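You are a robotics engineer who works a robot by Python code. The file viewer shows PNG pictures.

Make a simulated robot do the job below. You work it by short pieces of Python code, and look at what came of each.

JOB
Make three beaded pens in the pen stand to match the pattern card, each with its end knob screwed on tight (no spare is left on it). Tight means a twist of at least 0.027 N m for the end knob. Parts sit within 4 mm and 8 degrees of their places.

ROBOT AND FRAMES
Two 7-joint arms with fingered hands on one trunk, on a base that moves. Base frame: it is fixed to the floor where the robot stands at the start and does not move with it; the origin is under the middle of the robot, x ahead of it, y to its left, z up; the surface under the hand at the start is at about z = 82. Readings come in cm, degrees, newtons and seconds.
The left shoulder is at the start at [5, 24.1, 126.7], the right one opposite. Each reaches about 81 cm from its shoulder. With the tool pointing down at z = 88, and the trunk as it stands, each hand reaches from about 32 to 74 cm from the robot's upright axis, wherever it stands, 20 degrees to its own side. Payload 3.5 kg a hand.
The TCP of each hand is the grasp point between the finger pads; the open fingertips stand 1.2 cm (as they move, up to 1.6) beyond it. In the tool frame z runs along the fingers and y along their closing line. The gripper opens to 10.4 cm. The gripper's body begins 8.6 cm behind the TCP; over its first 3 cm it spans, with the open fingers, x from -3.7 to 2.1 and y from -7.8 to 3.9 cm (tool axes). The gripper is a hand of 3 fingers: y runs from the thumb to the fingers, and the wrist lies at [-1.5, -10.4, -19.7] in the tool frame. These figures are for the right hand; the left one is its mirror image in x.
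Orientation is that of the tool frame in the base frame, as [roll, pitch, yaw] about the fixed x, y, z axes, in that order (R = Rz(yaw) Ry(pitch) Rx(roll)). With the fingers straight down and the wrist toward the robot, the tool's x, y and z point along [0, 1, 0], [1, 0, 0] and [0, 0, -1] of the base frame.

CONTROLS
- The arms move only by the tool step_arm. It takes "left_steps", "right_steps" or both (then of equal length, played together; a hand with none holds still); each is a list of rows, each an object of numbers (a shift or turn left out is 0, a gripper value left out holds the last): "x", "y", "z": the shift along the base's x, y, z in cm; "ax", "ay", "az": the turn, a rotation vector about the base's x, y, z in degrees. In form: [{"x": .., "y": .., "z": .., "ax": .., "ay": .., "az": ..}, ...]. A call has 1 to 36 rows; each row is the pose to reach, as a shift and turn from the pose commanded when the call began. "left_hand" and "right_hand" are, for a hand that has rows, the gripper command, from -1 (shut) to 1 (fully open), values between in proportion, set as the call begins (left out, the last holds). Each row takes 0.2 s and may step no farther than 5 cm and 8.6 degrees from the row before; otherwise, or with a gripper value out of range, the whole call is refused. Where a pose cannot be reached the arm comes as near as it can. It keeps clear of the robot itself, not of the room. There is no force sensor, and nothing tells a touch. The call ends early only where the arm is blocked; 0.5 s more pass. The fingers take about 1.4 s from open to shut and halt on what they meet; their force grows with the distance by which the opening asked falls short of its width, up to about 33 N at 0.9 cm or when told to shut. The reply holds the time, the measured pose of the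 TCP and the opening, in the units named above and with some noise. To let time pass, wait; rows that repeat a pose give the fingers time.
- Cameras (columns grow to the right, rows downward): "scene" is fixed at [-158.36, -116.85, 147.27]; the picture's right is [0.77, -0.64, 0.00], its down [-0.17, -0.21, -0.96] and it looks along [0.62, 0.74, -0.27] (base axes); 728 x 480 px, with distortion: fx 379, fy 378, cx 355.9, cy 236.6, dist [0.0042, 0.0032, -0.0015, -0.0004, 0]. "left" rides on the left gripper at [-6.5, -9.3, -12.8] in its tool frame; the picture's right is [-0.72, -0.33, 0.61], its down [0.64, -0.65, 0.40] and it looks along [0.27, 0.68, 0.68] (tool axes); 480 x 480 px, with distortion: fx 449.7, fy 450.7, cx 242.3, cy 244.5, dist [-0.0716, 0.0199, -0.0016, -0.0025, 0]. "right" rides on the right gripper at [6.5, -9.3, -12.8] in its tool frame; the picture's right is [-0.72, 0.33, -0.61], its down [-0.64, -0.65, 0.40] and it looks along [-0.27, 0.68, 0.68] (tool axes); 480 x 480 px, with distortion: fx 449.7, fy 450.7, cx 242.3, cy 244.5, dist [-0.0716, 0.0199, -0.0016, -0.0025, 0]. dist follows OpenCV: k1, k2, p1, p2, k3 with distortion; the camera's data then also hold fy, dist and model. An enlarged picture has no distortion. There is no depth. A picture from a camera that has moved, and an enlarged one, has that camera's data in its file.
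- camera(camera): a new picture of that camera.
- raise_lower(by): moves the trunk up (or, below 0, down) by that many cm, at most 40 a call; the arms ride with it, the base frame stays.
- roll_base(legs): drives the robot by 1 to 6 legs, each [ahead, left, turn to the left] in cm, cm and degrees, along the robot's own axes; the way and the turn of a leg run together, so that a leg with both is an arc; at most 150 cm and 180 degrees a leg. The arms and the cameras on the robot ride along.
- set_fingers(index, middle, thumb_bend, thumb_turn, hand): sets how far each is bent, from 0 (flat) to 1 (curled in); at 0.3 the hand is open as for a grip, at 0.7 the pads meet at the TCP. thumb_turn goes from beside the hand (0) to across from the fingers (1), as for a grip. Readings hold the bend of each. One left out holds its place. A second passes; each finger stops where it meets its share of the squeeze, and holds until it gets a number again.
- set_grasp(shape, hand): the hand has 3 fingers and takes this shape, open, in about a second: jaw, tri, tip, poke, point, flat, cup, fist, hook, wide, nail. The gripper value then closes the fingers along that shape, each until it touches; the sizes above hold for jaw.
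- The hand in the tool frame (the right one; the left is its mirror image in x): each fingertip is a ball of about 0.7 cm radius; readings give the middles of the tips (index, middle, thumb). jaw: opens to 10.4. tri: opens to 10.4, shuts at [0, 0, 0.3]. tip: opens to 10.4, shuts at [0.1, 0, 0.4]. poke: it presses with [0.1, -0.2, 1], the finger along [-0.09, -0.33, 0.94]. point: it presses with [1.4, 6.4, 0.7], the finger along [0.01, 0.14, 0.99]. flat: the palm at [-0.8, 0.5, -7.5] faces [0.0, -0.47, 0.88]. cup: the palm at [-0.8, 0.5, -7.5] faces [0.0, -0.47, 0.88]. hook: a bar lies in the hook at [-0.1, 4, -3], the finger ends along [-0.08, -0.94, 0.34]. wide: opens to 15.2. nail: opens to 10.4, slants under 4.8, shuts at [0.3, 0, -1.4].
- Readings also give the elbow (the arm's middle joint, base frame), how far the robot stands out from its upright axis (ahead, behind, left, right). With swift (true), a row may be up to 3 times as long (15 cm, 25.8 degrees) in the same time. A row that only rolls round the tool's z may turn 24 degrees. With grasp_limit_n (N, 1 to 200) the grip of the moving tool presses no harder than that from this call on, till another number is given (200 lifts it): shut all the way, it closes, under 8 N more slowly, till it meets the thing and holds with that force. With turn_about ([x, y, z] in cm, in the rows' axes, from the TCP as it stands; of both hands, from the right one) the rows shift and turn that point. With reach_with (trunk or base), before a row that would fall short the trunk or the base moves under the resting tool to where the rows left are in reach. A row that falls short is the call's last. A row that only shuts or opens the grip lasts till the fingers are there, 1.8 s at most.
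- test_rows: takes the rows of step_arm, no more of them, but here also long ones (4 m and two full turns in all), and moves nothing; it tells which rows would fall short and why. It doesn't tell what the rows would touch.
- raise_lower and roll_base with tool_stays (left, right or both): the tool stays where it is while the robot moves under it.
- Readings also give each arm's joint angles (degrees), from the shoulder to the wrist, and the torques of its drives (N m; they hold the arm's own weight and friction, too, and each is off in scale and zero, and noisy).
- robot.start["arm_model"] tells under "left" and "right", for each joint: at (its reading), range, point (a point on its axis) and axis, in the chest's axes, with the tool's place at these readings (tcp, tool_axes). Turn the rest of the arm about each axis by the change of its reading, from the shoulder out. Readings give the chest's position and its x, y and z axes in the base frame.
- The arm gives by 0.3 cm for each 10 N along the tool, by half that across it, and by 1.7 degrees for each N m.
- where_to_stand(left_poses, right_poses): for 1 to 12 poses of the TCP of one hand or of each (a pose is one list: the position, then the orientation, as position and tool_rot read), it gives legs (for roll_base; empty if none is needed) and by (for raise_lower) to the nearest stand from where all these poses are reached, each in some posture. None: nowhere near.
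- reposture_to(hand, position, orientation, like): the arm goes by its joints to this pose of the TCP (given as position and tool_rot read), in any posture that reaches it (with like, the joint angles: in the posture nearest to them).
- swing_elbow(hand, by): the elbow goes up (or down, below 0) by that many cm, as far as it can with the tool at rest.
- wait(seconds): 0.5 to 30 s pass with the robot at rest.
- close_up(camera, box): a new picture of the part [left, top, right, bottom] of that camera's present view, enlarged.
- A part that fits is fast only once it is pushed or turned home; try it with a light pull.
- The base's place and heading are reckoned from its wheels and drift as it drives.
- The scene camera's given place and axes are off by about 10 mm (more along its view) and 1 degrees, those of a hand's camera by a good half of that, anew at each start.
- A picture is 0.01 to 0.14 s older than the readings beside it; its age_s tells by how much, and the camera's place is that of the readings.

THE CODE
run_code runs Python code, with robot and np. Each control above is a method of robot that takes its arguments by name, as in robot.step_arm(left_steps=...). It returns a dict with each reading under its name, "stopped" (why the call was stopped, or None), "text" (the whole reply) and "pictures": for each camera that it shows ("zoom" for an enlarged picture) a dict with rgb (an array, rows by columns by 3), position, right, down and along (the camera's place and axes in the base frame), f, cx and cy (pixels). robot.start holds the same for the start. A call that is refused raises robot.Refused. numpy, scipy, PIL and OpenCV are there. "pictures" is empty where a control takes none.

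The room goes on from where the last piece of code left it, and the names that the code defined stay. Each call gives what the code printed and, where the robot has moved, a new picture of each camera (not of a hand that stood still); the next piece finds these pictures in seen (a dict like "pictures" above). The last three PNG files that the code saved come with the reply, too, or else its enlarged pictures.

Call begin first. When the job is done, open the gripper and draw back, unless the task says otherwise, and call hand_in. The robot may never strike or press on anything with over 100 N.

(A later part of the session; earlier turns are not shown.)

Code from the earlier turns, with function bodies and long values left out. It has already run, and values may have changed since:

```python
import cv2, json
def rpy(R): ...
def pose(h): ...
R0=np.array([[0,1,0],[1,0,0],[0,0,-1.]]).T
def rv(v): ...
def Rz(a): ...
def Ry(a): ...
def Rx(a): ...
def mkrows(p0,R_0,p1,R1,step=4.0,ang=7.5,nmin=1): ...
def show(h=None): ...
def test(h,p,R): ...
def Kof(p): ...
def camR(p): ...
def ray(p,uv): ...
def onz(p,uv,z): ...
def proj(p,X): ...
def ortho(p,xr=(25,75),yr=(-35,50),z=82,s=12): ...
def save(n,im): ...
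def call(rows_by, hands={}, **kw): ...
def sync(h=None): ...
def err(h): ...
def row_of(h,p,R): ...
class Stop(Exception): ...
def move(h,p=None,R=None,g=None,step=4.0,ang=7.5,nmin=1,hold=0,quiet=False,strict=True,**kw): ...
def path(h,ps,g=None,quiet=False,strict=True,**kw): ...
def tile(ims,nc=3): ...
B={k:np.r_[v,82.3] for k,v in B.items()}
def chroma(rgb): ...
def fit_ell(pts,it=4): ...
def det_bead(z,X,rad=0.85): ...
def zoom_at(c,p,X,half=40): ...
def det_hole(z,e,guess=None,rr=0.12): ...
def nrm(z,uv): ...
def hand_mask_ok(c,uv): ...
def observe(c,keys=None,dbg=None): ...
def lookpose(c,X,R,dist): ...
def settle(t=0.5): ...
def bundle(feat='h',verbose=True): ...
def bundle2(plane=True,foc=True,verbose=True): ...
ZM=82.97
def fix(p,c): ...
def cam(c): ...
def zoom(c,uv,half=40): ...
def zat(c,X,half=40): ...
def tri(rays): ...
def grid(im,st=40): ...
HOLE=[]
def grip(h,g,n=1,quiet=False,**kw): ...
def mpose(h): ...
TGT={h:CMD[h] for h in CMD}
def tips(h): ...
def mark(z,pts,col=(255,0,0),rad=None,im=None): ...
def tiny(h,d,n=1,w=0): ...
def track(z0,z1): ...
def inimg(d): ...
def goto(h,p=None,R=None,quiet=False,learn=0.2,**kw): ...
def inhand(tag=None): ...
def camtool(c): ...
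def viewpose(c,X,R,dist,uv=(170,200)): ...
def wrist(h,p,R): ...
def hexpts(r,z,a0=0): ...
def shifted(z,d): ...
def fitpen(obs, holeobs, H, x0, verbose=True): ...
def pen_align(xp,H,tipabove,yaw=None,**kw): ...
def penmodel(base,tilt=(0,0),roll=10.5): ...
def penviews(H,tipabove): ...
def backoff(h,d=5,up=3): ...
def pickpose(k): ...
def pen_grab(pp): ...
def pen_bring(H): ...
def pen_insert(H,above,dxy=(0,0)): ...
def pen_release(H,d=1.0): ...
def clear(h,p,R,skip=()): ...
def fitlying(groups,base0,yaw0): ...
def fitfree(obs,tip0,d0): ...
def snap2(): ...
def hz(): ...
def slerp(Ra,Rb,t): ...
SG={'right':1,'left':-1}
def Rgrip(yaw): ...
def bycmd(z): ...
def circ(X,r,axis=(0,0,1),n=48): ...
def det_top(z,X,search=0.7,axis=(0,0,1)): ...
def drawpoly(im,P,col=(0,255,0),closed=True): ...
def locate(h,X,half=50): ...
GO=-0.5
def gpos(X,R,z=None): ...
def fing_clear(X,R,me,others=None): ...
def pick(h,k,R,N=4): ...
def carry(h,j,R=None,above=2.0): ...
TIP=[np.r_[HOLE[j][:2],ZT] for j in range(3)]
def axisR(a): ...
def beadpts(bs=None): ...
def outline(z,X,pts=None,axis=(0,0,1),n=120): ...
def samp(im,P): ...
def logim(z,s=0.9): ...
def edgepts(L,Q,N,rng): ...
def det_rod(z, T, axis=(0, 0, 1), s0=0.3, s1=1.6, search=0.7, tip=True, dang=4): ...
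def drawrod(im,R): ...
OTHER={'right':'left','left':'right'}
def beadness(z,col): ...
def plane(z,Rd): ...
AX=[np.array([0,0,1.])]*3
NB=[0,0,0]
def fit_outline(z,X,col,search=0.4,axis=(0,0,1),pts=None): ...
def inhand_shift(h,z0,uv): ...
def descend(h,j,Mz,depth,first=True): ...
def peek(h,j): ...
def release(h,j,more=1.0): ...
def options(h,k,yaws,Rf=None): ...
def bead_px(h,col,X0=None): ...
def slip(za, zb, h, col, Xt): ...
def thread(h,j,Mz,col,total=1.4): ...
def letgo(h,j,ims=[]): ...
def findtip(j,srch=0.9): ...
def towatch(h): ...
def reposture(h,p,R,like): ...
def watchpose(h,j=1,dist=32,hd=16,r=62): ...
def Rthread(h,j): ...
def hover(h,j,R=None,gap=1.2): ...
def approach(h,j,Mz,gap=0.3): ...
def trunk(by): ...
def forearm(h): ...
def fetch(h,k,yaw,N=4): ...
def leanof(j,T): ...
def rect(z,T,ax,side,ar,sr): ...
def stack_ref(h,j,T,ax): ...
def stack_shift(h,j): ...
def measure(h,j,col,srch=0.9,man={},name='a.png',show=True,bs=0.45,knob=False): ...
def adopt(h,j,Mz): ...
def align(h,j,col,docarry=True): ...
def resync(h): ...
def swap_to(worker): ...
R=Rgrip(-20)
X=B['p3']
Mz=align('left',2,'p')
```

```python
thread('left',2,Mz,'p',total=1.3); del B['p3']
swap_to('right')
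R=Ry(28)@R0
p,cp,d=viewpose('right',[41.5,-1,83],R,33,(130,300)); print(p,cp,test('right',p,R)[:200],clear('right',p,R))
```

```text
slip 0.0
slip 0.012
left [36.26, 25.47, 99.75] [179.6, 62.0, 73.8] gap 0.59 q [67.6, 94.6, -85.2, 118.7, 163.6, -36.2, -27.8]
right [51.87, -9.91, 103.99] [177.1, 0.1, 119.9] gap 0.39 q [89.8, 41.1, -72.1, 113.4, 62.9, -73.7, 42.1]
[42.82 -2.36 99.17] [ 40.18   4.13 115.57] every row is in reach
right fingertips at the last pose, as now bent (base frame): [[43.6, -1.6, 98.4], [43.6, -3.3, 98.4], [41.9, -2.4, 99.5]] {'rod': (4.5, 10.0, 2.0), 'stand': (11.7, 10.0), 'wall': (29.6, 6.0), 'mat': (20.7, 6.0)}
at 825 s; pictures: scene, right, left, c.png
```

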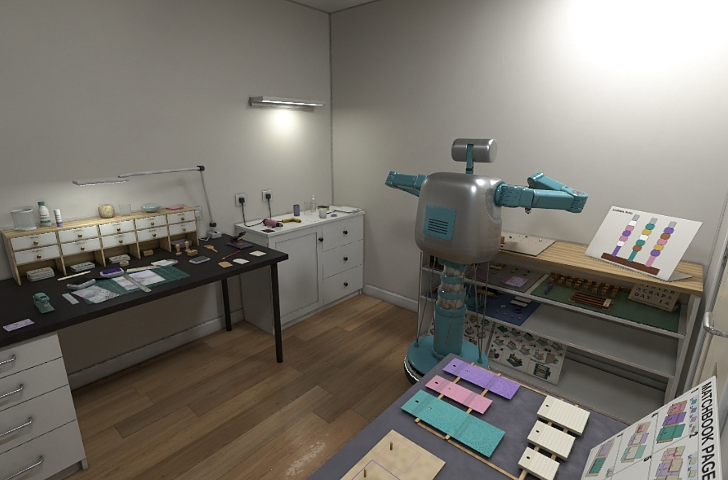

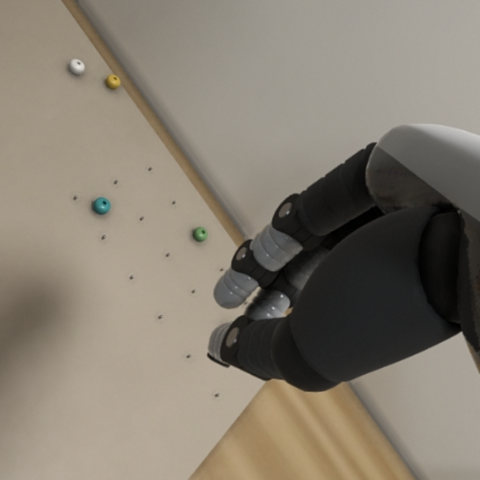

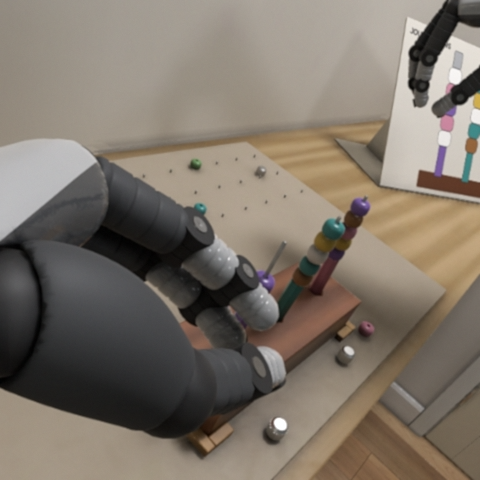

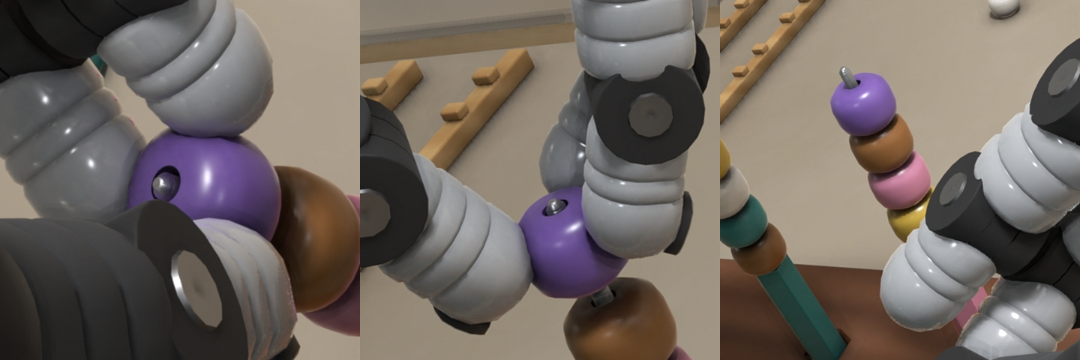

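```python
goto('right',p+[0,-3,4],R,quiet=True); goto('right',p+[0,-1,1]); settle()
pr=cam('right'); z=zoom('right',proj(pr,[41.5,0,83.5])[0],90)
save('a.png',ortho(z,xr=(36,47),yr=(-6,7),z=83.6,s=60))
X,s,im=locate('right',B['k3'],40); B['k3']=X
options('right','k3',[-45,-30,-20])
```

```text
right at [ 42.84  -3.33 100.17] e [0.02 0.03 0.  ] [-0.1 -0.2  0.1] off [-0.07 -0.03 -0.04] gap 0.39 q [94.2, 19.9, -79.0, 102.5, 79.4, -99.0, 80.7]
locate [41.27 -2.48 84.15] [41.36 -2.41 84.15] score 1.91
k3 -45 {'rod': (3.2, 0.0, 1.0), 'stand': (2.4, 11.0), 'wall': (34.7, 9.0)} (18.53, 19.72) every row is in reach
k3 -30 {'rod': (4.4, 6.0, 2.0), 'stand': (2.6, 10.0), 'wall': (34.1, 9.0)} (18.24, 19.23) every row is in reach
k3 -20 {'rod': (4.4, 6.0, 2.0), 'stand': (2.2, 10.0), 'wall': (33.8, 9.0)} (18.14, 18.99) every row is in reach
at 828 s; pictures: scene, right, a.png
```

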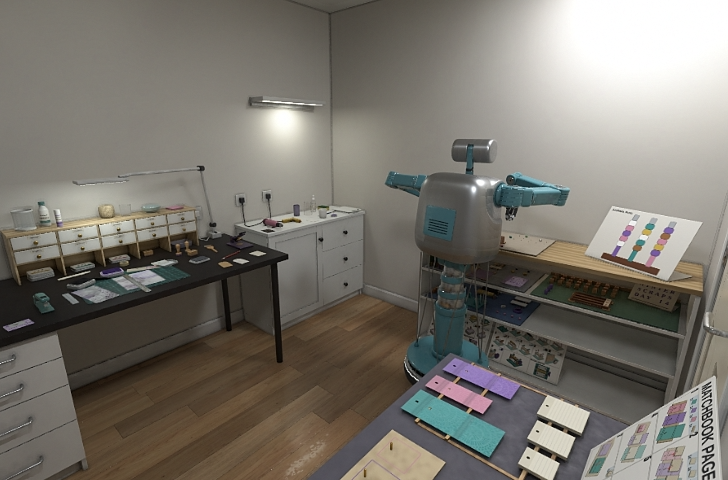

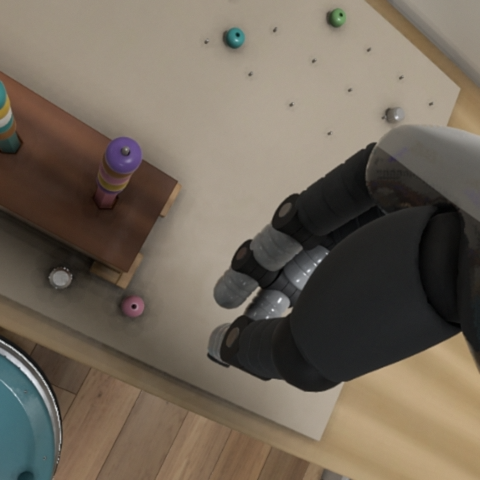

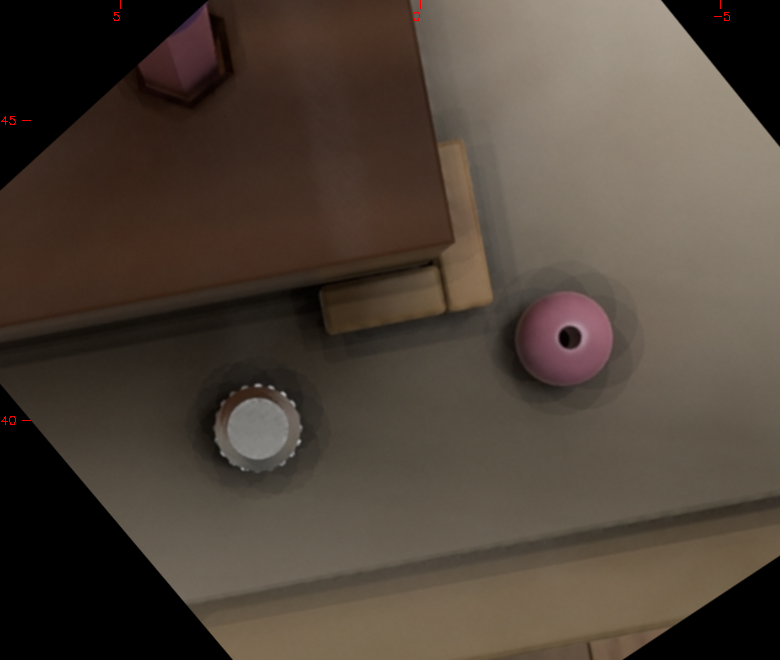

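```python
R=Rgrip(-25); X=B['k3']
goto('right',[44,-8,97],Rgrip(0),quiet=True); grip('right',GO)
goto('right',gpos(X,R)+[1,-3,8],R); goto('right',gpos(X,R)+[0,0,5],step=1.5); print(forearm('right'))
pick('right','k3',R)
goto('right',[44,-6,92],step=2,quiet=True); goto('right',[48,-6,102],Rgrip(15),step=2,ang=5,quiet=True)
Mz=align('right',0,'k')
```

```text
right -0.5 gap 2.29 [[0.75, 1.98, 0.53], [-0.86, 2.03, 0.33], [-0.04, -2.08, 0.31]] [0.59, 0.6, 0.61, 1.0]
right at [42.33 -5.45 92.27] e [-0.02  0.03  0.21] [ 0.04  0.09 -0.1 ] off [-0.06 -0.04  0.03] gap 2.29 q [91.4, 15.4, -99.7, 120.8, 48.2, -109.8, 128.2]
right at [41.23 -2.27 89.02] e [-0.12  0.21 -0.04] [-0.05  0.13 -0.2 ] off [-0.08  0.    0.02] gap 2.29 q [90.5, 8.1, -105.2, 115.6, 47.9, -107.2, 133.6]
12.9
locate [41.36 -2.48 84.15] [41.33 -2.27 84.15] score 1.9
right at [41.46 -2.38 84.31] e [0.05 0.06 0.25] [ 0.08  0.18 -0.1 ] off [-0.08 -0.    0.05] gap 2.34 q [86.3, 7.1, -110.5, 111.1, 42.4, -102.8, 134.8]
right -1 gap 0.54 [[0.9, 0.75, 0.41], [-0.8, 0.82, 0.37], [-0.03, -1.44, 0.39]] [0.69, 0.69, 0.65, 1.0]
[[0.9, 0.75, 0.41], [-0.8, 0.82, 0.37], [0.02, -1.39, 0.27]]
[104.2, -7.5, -91.7, 96.3, 56.0, -79.8, 82.8]
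tip [42.68 16.58 97.75] lean [-1.68 -0.54] | in hand [-0.25 -0.25  0.87] tilt [-1.02  0.41] | lat mm [-2.76  1.16] gap 2.44 | rod 1.6 0.88 1.8 hole 1.9 out 0.32 0.26 cost 0.1
stack [0.02 0.15 0.  ] 0.98 tip moved [ 0.05 -0.01  0.04]
tip [42.69 16.58 97.75] lean [-1.68 -0.54] | in hand [-0.24 -0.1   0.83] tilt [-0.79 -0.15] | lat mm [1.26 0.77] gap 0.34 | rod 1.9 0.91 0.0 hole 1.9 out 0.29 0.27 cost 0.0
stack [-0.06 -0.45 -0.01] 0.97 tip moved [-0.    0.01 -0.58]
tip [42.68 16.58 97.69] lean [-1.68 -0.54] | in hand [-0.35 -0.13  0.94] tilt [-2.02  0.38] | lat mm [ 0.71 -0.94] gap 0.25 | rod 1.9 0.81 0.0 hole 1.9 out 0.26 0.25 cost 0.3
stack [0.02 0.15 0.  ] 0.98 tip moved [-0.03  0.01 -0.45]
tip [42.68 16.58 97.7 ] lean [-1.68 -0.54] | in hand [-0.29  0.01  0.89] tilt [-0.79  0.33] | lat mm [1.08 0.87] gap 0.34 | rod 1.9 0.88 0.0 hole 1.9 out 0.24 0.26 cost 0.1
stack [-0.1  -0.74 -0.01] 0.97 tip moved [ 0.01  0.01 -1.1 ]
tip [42.68 16.58 97.64] lean [-1.68 -0.54] | in hand [-0.33 -0.05  0.95] tilt [-0.68  0.84] | lat mm [-0.09 -0.35] gap 0.31 | rod 1.9 0.79 0.0 hole 1.9 out 0.25 0.24 cost 0.1
at 862 s; pictures: scene, right, a.png, b.png
```

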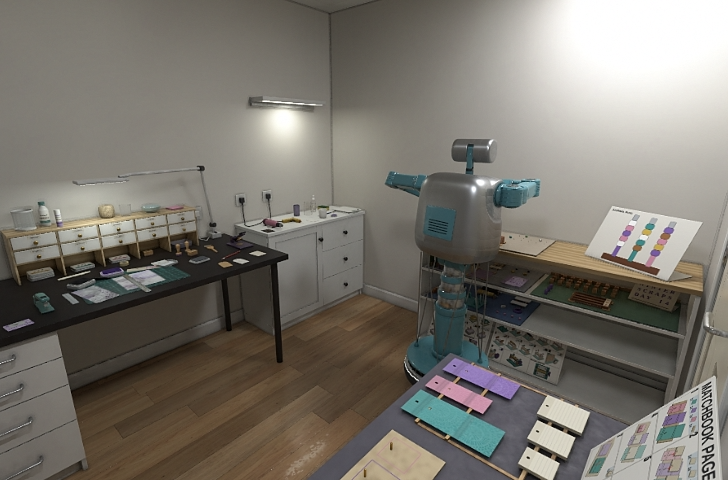

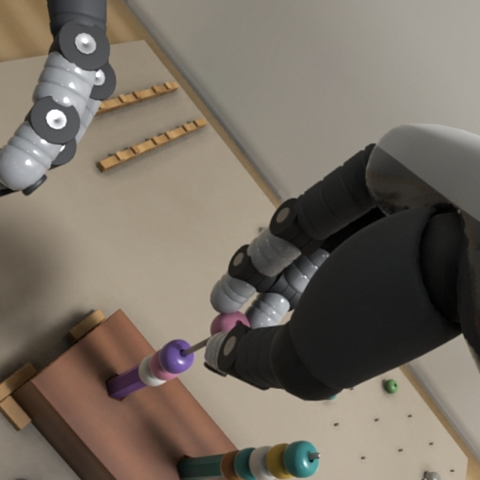

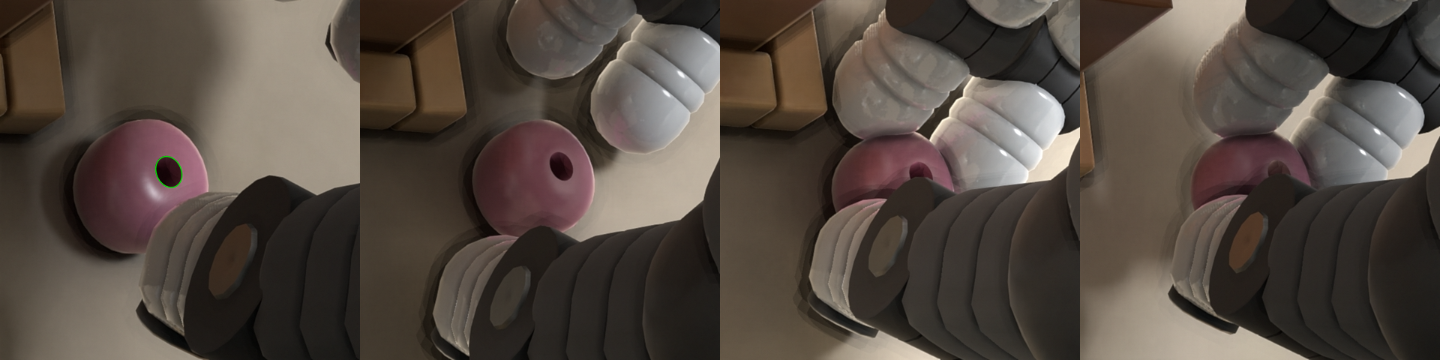

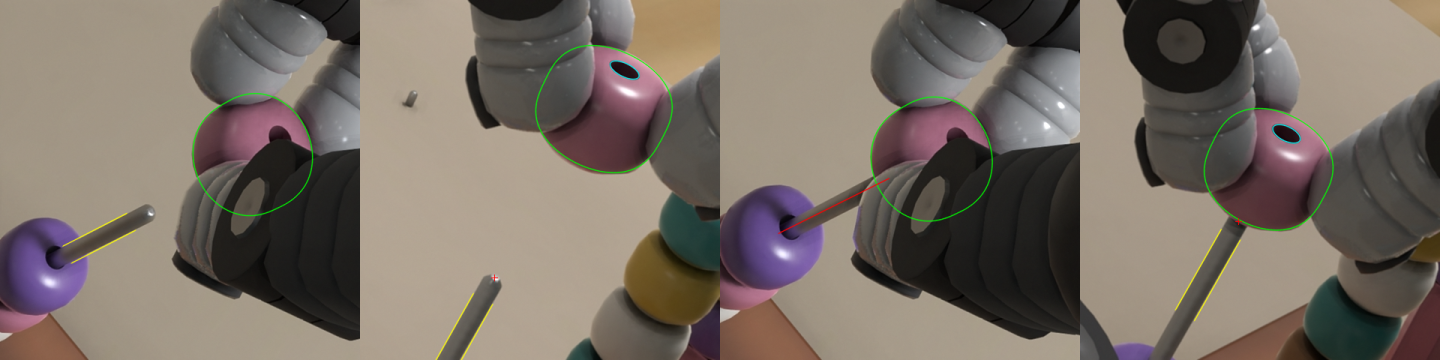

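```python
import inspect
r=thread('right',0,Mz,'k')
print(r, NB)
```

```text
slip 0.0
slip 0.009
None [4, 5, 5]
at 871 s; pictures: scene, right, c.png
```

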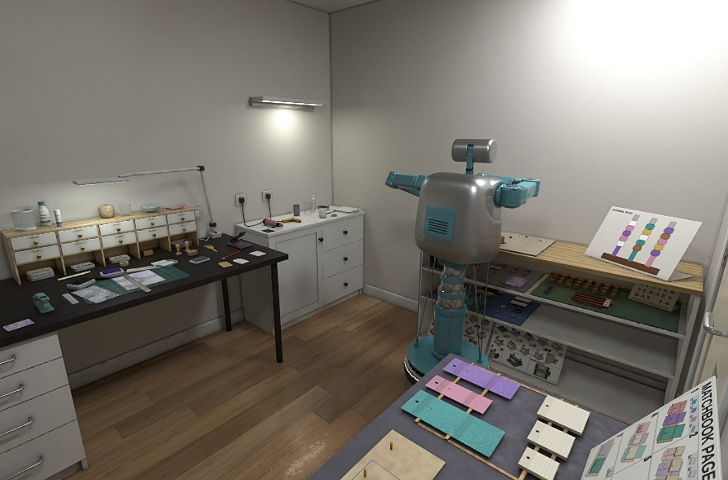

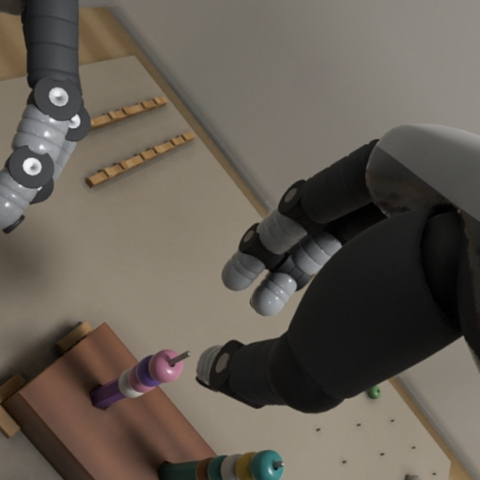

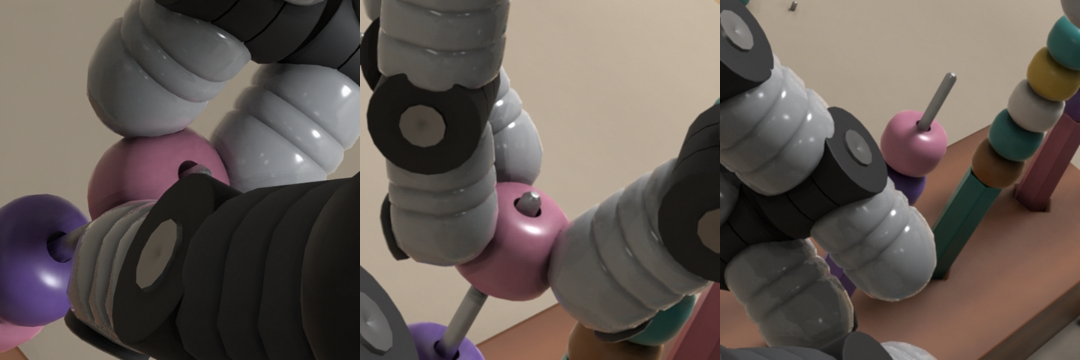

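```python
del B['k3']
print(B)
swap_to('left')
fetch('left','w1',35)
show()
```

```text
{'y1': array([71.95, 19.34, 83.55]), 'w1': array([68.3 , 21.3 , 83.55]), 't2': array([63.25,  4.89, 83.55]), 'g': array([72.85, -0.48, 83.55])}
left [51.96, 27.05, 104.26] [177.3, 0.1, 69.9] gap 0.59 q [101.9, 67.3, -86.6, 114.6, 74.8, -60.8, 31.6]
right [38.22, -5.01, 98.57] [-179.9, -62.0, 106.3] gap 0.56 q [59.3, 63.8, -75.6, 131.5, 60.7, -17.6, 75.8]
left -0.5 gap 2.54 [[-0.91, 1.98, 0.32], [0.9, 2.0, 0.22], [0.02, -2.12, 0.25]] [0.6, 0.6, 0.61, 1.0]
forearm 12.5 [35.95, 32.43, 116.29]; forearm 9.7 [35.4, 31.94, 114.46]; forearm 8.1 [35.6, 31.79, 113.02]; locate [68.18 20.9  84.15] [68.21 20.93 84.15] score 1.23
left at [68.37 20.97 84.2 ] e [0.13 0.03 0.14] [ 0.28 -0.05 -0.2 ] off [ 0.08  0.16 -0.03] gap 2.6 q [82.8, 16.6, -94.7, 54.4, 41.1, -67.8, 88.1]
left -1 gap 0.62 [[-0.84, 0.6, 0.35], [0.79, 1.05, 0.34], [-0.01, -1.48, 0.24]] [0.7, 0.68, 0.66, 1.0]
[[-0.89, 0.75, 0.37], [0.78, 1.09, 0.37], [0.02, -1.35, 0.29]]
left [68.26, 20.94, 86.44] [176.7, -0.1, 124.9] gap 0.6 q [84.7, 18.1, -93.5, 57.6, 41.7, -70.7, 87.4]
right [38.22, -5.03, 98.57] [-179.9, -62.0, 106.3] gap 0.56 q [59.3, 63.8, -75.6, 131.5, 60.7, -17.5, 75.8]
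at 895 s; pictures: scene, right, left, a.png
```

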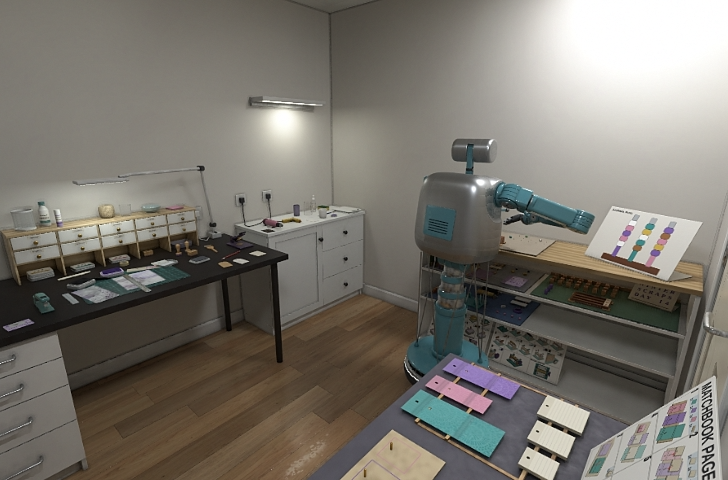

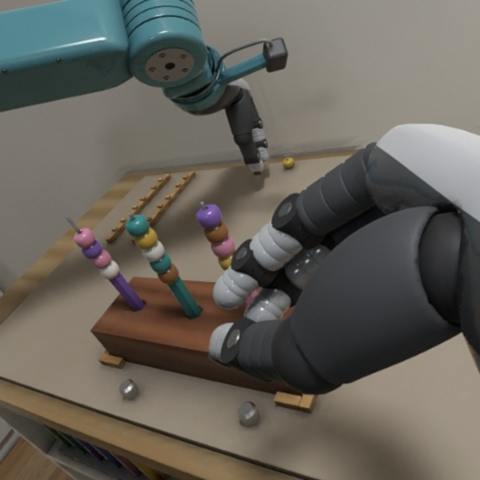

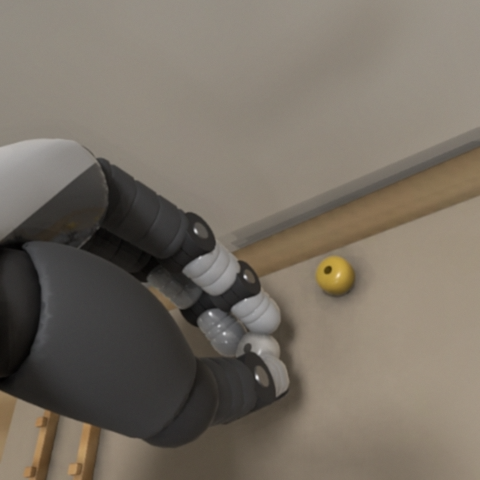

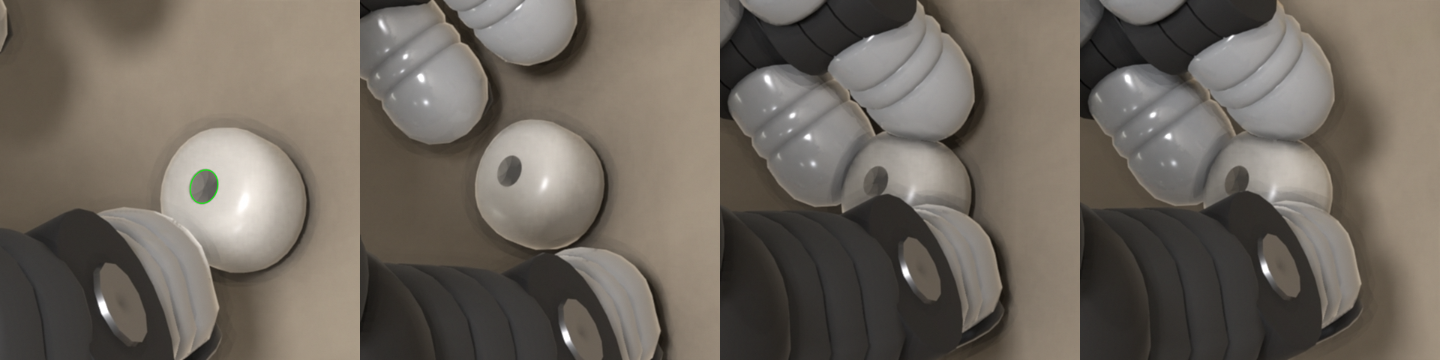

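```python
Mz=align('left',0,'w')
print(Mz['ok'],Mz['lat'],Mz['gap'])
```

```text
[97.7, 56.3, -87.2, 139.9, 53.4, -79.8, 74.7]
tip [42.57 16.64 97.69] lean [-2.1  -0.31] | in hand [ 0.26 -0.06  0.98] tilt [-1.45 -0.5 ] | lat mm [4.2  2.32] gap 2.00 | rod 0.9 0.68 1.9 hole 1.4 out 0.40 0.29 cost 0.3
NOT OK
False [0.42 0.23 0.02] 2.00128898270778
at 900 s; pictures: scene, left, b.png
```

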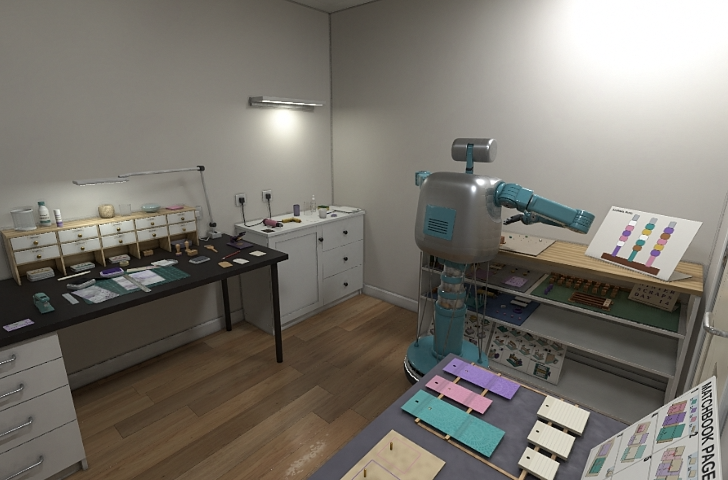

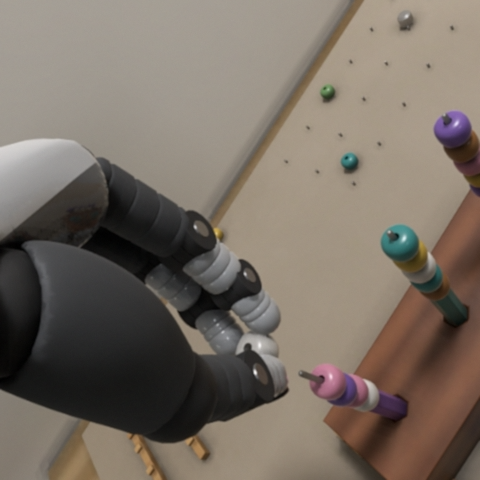

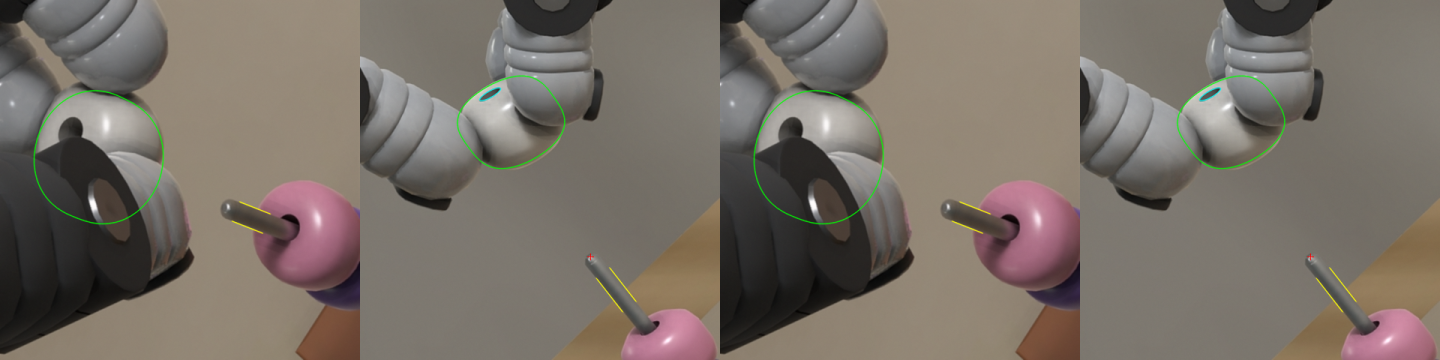

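```python
print(Mz['Rw']['tip'],Mz['Rw']['score'])
im=Mz['zw']['rgb']; t=Mz['Rw']['tip']
x0,y0=int(t[0])-50,int(t[1])-40
c=im[y0:y0+140,x0:x0+140].astype('f4'); c=np.clip((c-c.mean())*3+128,0,255).astype('u1')
c=cv2.resize(c,(840,840),interpolation=cv2.INTER_CUBIC)
cv2.drawMarker(c,(int((t[0]-x0+0.5)*6),int((t[1]-y0+0.5)*6)),(255,0,0),cv2.MARKER_CROSS,15,1)
for k in range(0,140,20):
    cv2.putText(c,str(x0+k),(k*6,12),0,0.4,(255,255,0)); cv2.putText(c,str(y0+k),(0,k*6+4),0,0.4,(255,255,0))
save('a.png',c)
```

```text
[306.85 342.12] 0.8815603852272034
at 900 s; pictures: a.png
```

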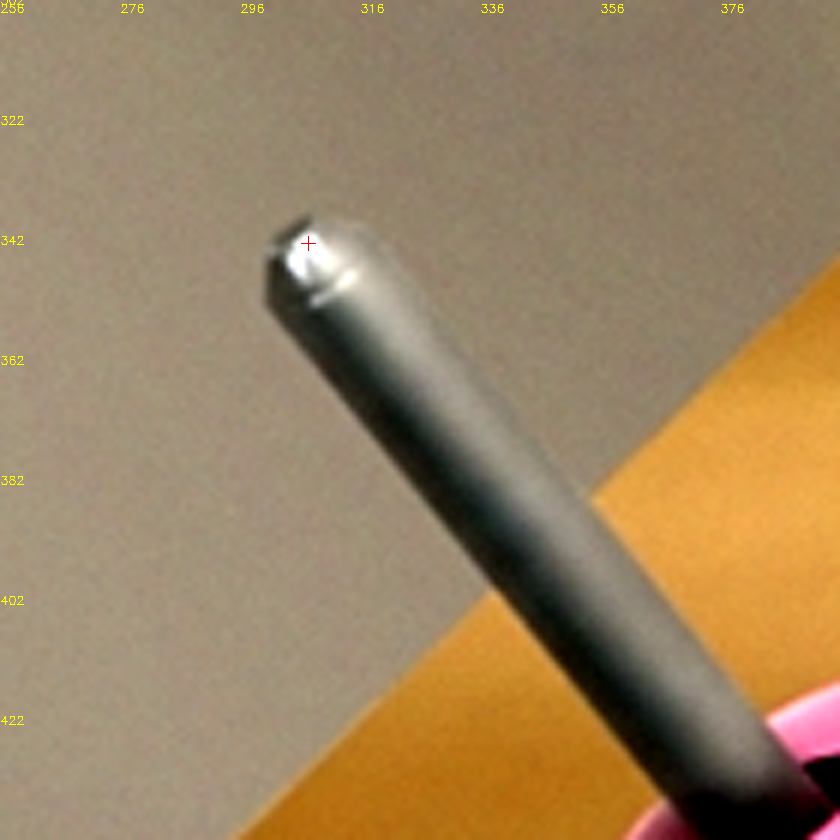

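```python
im0=Mz['im']
approach('left',0,Mz); Mz=measure('left',0,'w',srch=0.35,bs=0.3,show=True)
print(Mz['ok'])
```

```text
stack [ 0.39 -0.81  0.01] 0.97 tip moved [-0.17 -0.08  0.45]
tip [42.56 16.63 97.74] lean [-2.1  -0.31] | in hand [ 0.   -0.03  0.77] tilt [-0.41 -1.1 ] | lat mm [-0.19 -2.48] gap 0.47 | rod 0.9 0.78 0.0 hole 1.2 out 0.43 0.34 cost 0.2
False
at 903 s; pictures: scene, left, a.png
```

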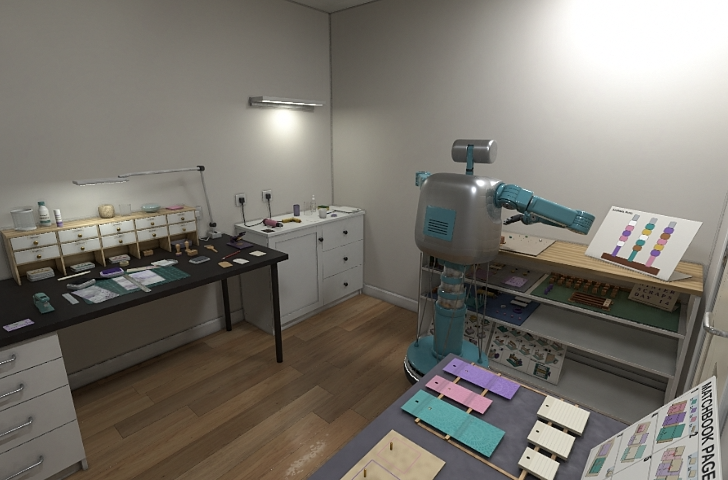

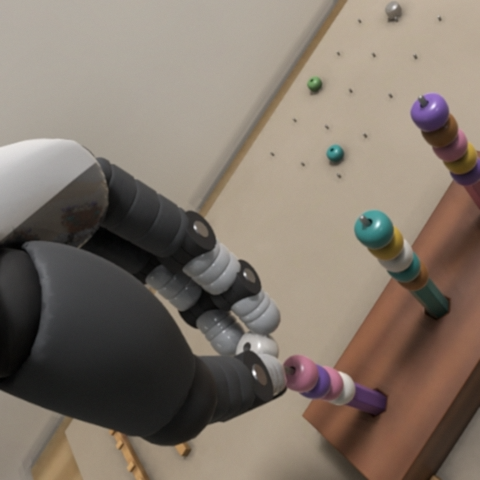

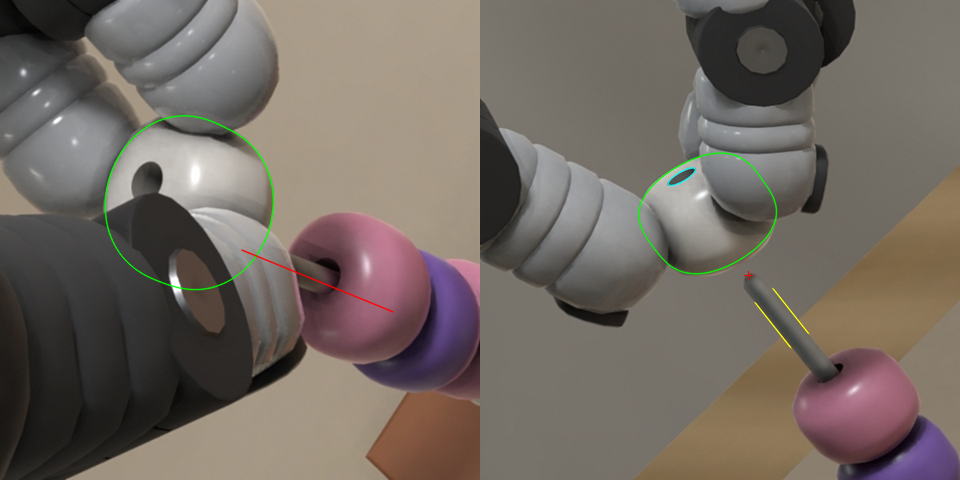

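```python
approach('left',0,Mz); Mz=measure('left',0,'w',srch=0.35,bs=0.3,show=True)
print(Mz['ok']); show(); print(TGT['left'][0])
```

```text
stack [ 0.26 -0.54  0.01] 0.97 tip moved [-0.19 -0.09  0.47]
tip [42.56 16.63 97.74] lean [-2.1  -0.31] | in hand [ 0.13 -0.03  0.87] tilt [-0.8  -0.68] | lat mm [0.29 0.63] gap 0.20 | rod 0.8 0.92 0.0 hole 1.3 out 0.46 0.31 cost 0.2
False
left [42.6, 16.56, 99.57] [177.0, 0.3, 78.3] gap 0.54 q [98.2, 56.7, -90.5, 140.8, 51.2, -78.3, 76.6]
right [38.14, -5.07, 98.5] [179.7, -62.1, 106.6] gap 0.56 q [59.6, 64.0, -75.2, 132.1, 60.7, -18.0, 76.3]
[42.53 16.56 99.41]
at 907 s; pictures: scene, a.png
```

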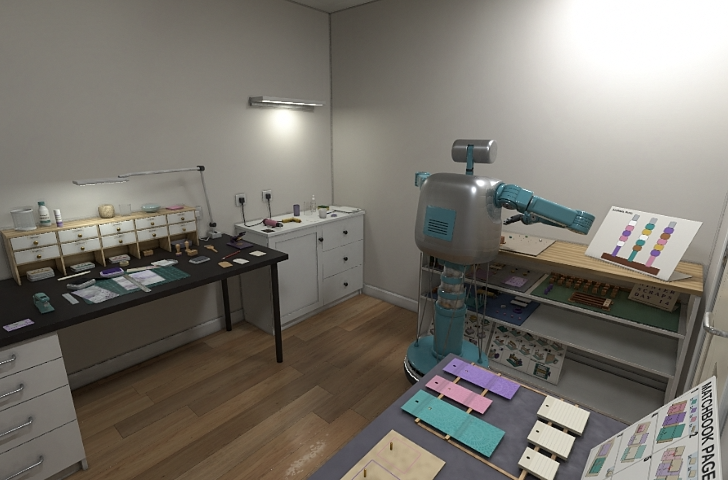

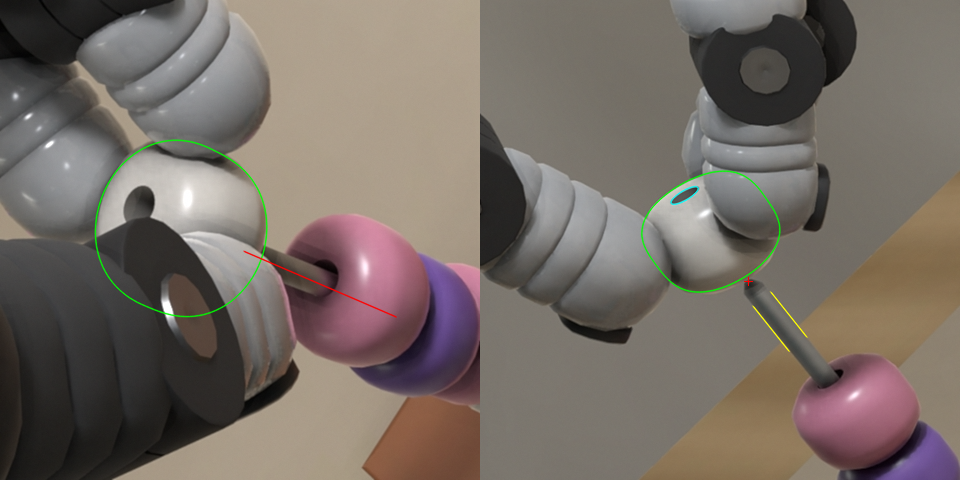

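```python
Mz['ok']=True
thread('left',0,Mz,'w',total=1.3); del B['w1']; print(NB)
```

```text
slip 0.053
slip 0.047
[5, 5, 5]
at 915 s; pictures: scene, left, c.png
```

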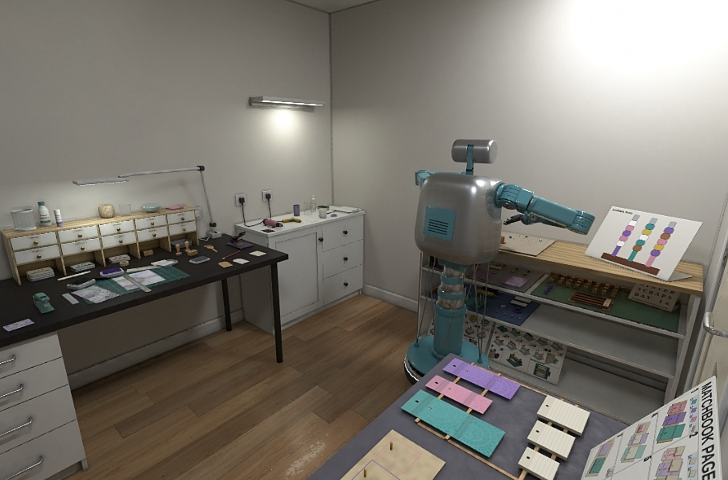

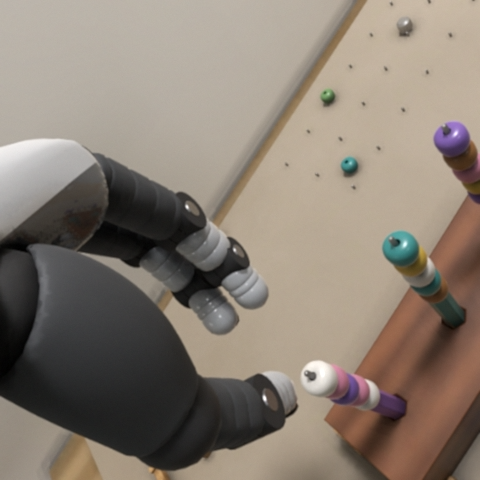

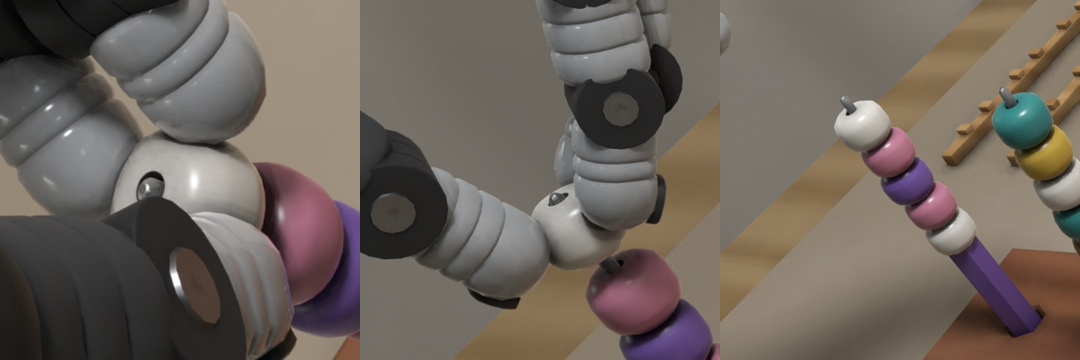

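```python
KN={'n1':np.array([39.87,2.7,83.6]),'n2':np.array([37,14,83.6]),'n3':np.array([70.5,-10.6,83.6])}
ims=[]
for k in ('n1','n2'):
    z=zat('right',KN[k],30); ims.append(z['rgb'])
z=zat('left',KN['n3'],30); ims.append(z['rgb'])
save('a.png',tile(ims))
ims=[]
for j in range(3):
    z=zat('right',TIP[j]-[0,0,0.8],30); ims.append(z['rgb'])
save('b.png',tile(ims))
print(TIP,AX,HOLE)
```

```text
[array([42.56, 16.63, 97.74]), array([43.74,  9.84, 97.81]), array([45.59,  4.35, 97.91])] [array([-0.04, -0.01,  1.  ]), array([-0.04, -0.03,  1.  ]), array([0.01, 0.03, 1.  ])] [array([43.24, 16.72, 87.11]), array([44.42, 10.33, 87.13]), array([45.58,  3.95, 87.16])]
at 915 s; pictures: a.png, b.png
```

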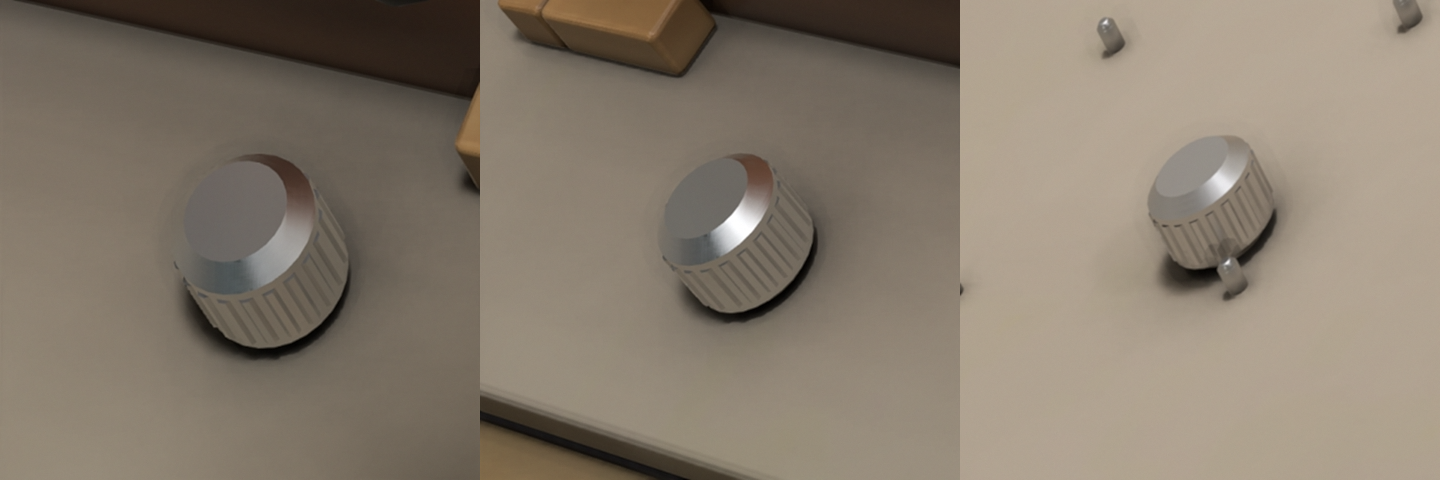

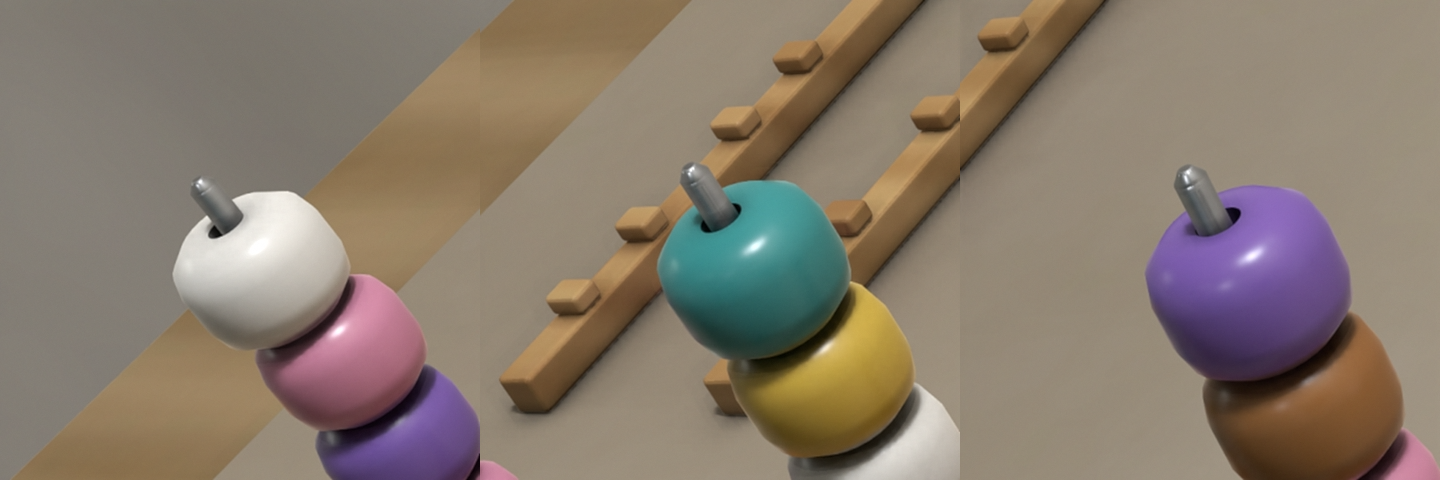

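```python
zk={k:zat('right',KN[k],30) for k in ('n1','n2')}; zk['n3']=zat('left',KN['n3'],30)
def rings(z,X,par,axis=(0,0,1),n=60):
    # X: middle of the knob's underside. par: rt,H,r,hc,hb
    rt,H,r,hc,hb=par; a=np.array(axis,float); a/=np.linalg.norm(a); out=[]
    for rr,hh,vis in ((rt,H,-2),(r,hc,-2),(r,hb,0)):
        C=X+hh*a; P=circ(C,rr,a,n=n); Q=proj(z,P); T=np.roll(Q,-1,0)-np.roll(Q,1,0); N=np.c_[T[:,1],-T[:,0]]; N/=np.linalg.norm(N,axis=1)[:,None]
        v=z['position']-C; v/=np.linalg.norm(v); m=((P-C)@v/rr>vis)
        out.append((Q[m],N[m]))
    return out
def ringscore(L,rs,d=1.5):
    return np.mean([np.tanh(np.linalg.norm(samp(L,Q+d*N)-samp(L,Q-d*N),axis=1)/0.3).mean() for Q,N in rs])
def drawrings(im,rs):
    im=im.copy()
    for Q,N in rs:
        for q in Q: cv2.circle(im,(int(round(q[0]*4)),int(round(q[1]*4))),4,(0,255,0),-1,cv2.LINE_AA,2)
    return im
from scipy.optimize import minimize
init={'n1':(235,211),'n2':(226,197),'n3':(232,167)}
ims=[]
for k,z in zk.items():
    print(k,proj(z,KN[k]), np.linalg.norm(z['position']-KN[k]))
save('a.png',tile([grid(z['rgb'].copy()) if False else z['rgb'] for z in zk.values()]))
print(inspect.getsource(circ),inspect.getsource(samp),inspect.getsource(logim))
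```

```text
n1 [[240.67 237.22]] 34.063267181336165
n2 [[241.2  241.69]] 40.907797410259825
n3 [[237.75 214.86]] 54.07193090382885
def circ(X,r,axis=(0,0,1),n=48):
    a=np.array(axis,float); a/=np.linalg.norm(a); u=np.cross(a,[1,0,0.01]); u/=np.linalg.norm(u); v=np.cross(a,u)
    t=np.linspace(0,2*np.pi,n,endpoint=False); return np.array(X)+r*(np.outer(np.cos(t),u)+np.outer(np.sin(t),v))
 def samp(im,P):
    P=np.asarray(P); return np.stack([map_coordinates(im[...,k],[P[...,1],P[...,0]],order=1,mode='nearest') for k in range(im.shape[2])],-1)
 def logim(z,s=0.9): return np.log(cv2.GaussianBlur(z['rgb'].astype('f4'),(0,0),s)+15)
at 915 s; pictures: a.png
```

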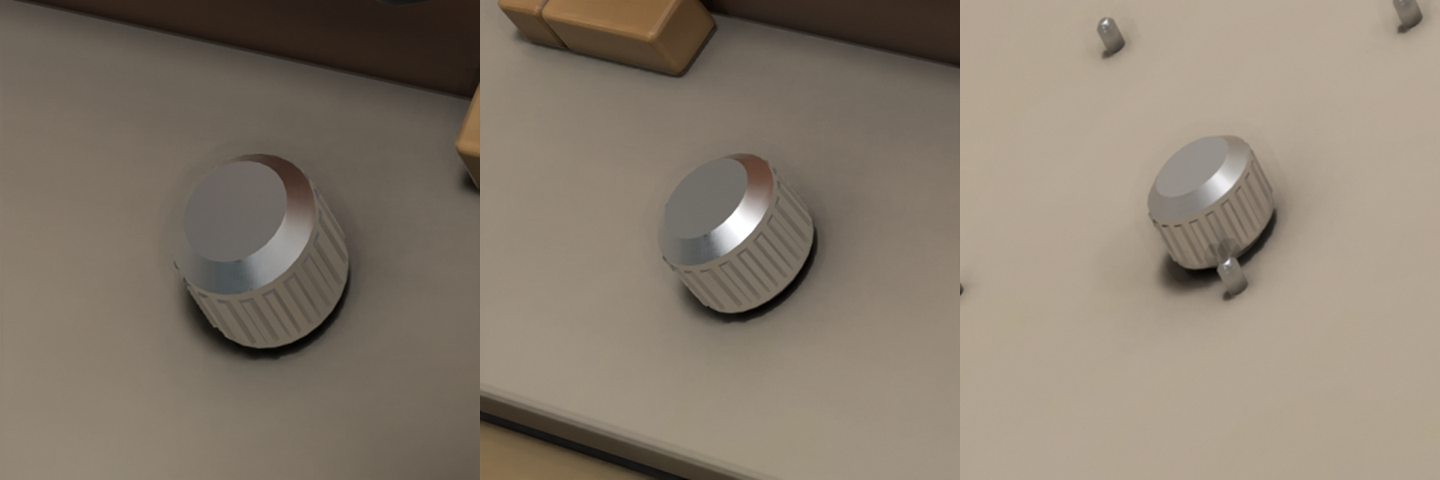

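```python
ims=[]
for k,z in zk.items():
    best=None
    for sb in (3,1.2):
        L=logim(z,sb)
        if best is None:
            X0=onz(z,np.array(init[k],float),ZM+1.3); starts=[np.r_[X0[:2],0.48,0.7,hc,hb] for hc in (1.0,1.1) for hb in (0.1,0.2,0.3)]
        else: starts=[best.x]
        f=lambda x:-ringscore(L,rings(z,np.r_[x[:2],ZM],(x[2],1.3,x[3],x[4],x[5])),d=max(1.5,sb))
        rs=[minimize(f,s,method='Nelder-Mead',options=dict(initial_simplex=np.vstack([s,s+0.04*np.eye(6)]),xatol=1e-3,fatol=1e-4,maxfev=500)) for s in starts]
        best=min(rs,key=lambda r:r.fun)
    x=best.x; print(k,x,best.fun)
    ims.append(drawrings(z['rgb'],rings(z,np.r_[x[:2],ZM],(x[2],1.3,x[3],x[4],x[5]))))
save('a.png',tile(ims))
```

```text
n1 [39.83  2.44  0.5   0.69  1.1   0.16] -0.6740983128547668
n2 [37.15 13.9   0.5   0.69  1.11  0.18] -0.6893746852874756
n3 [ 70.45 -10.8    0.5    0.7    1.1    0.19] -0.5902678966522217
at 915 s; pictures: a.png
```

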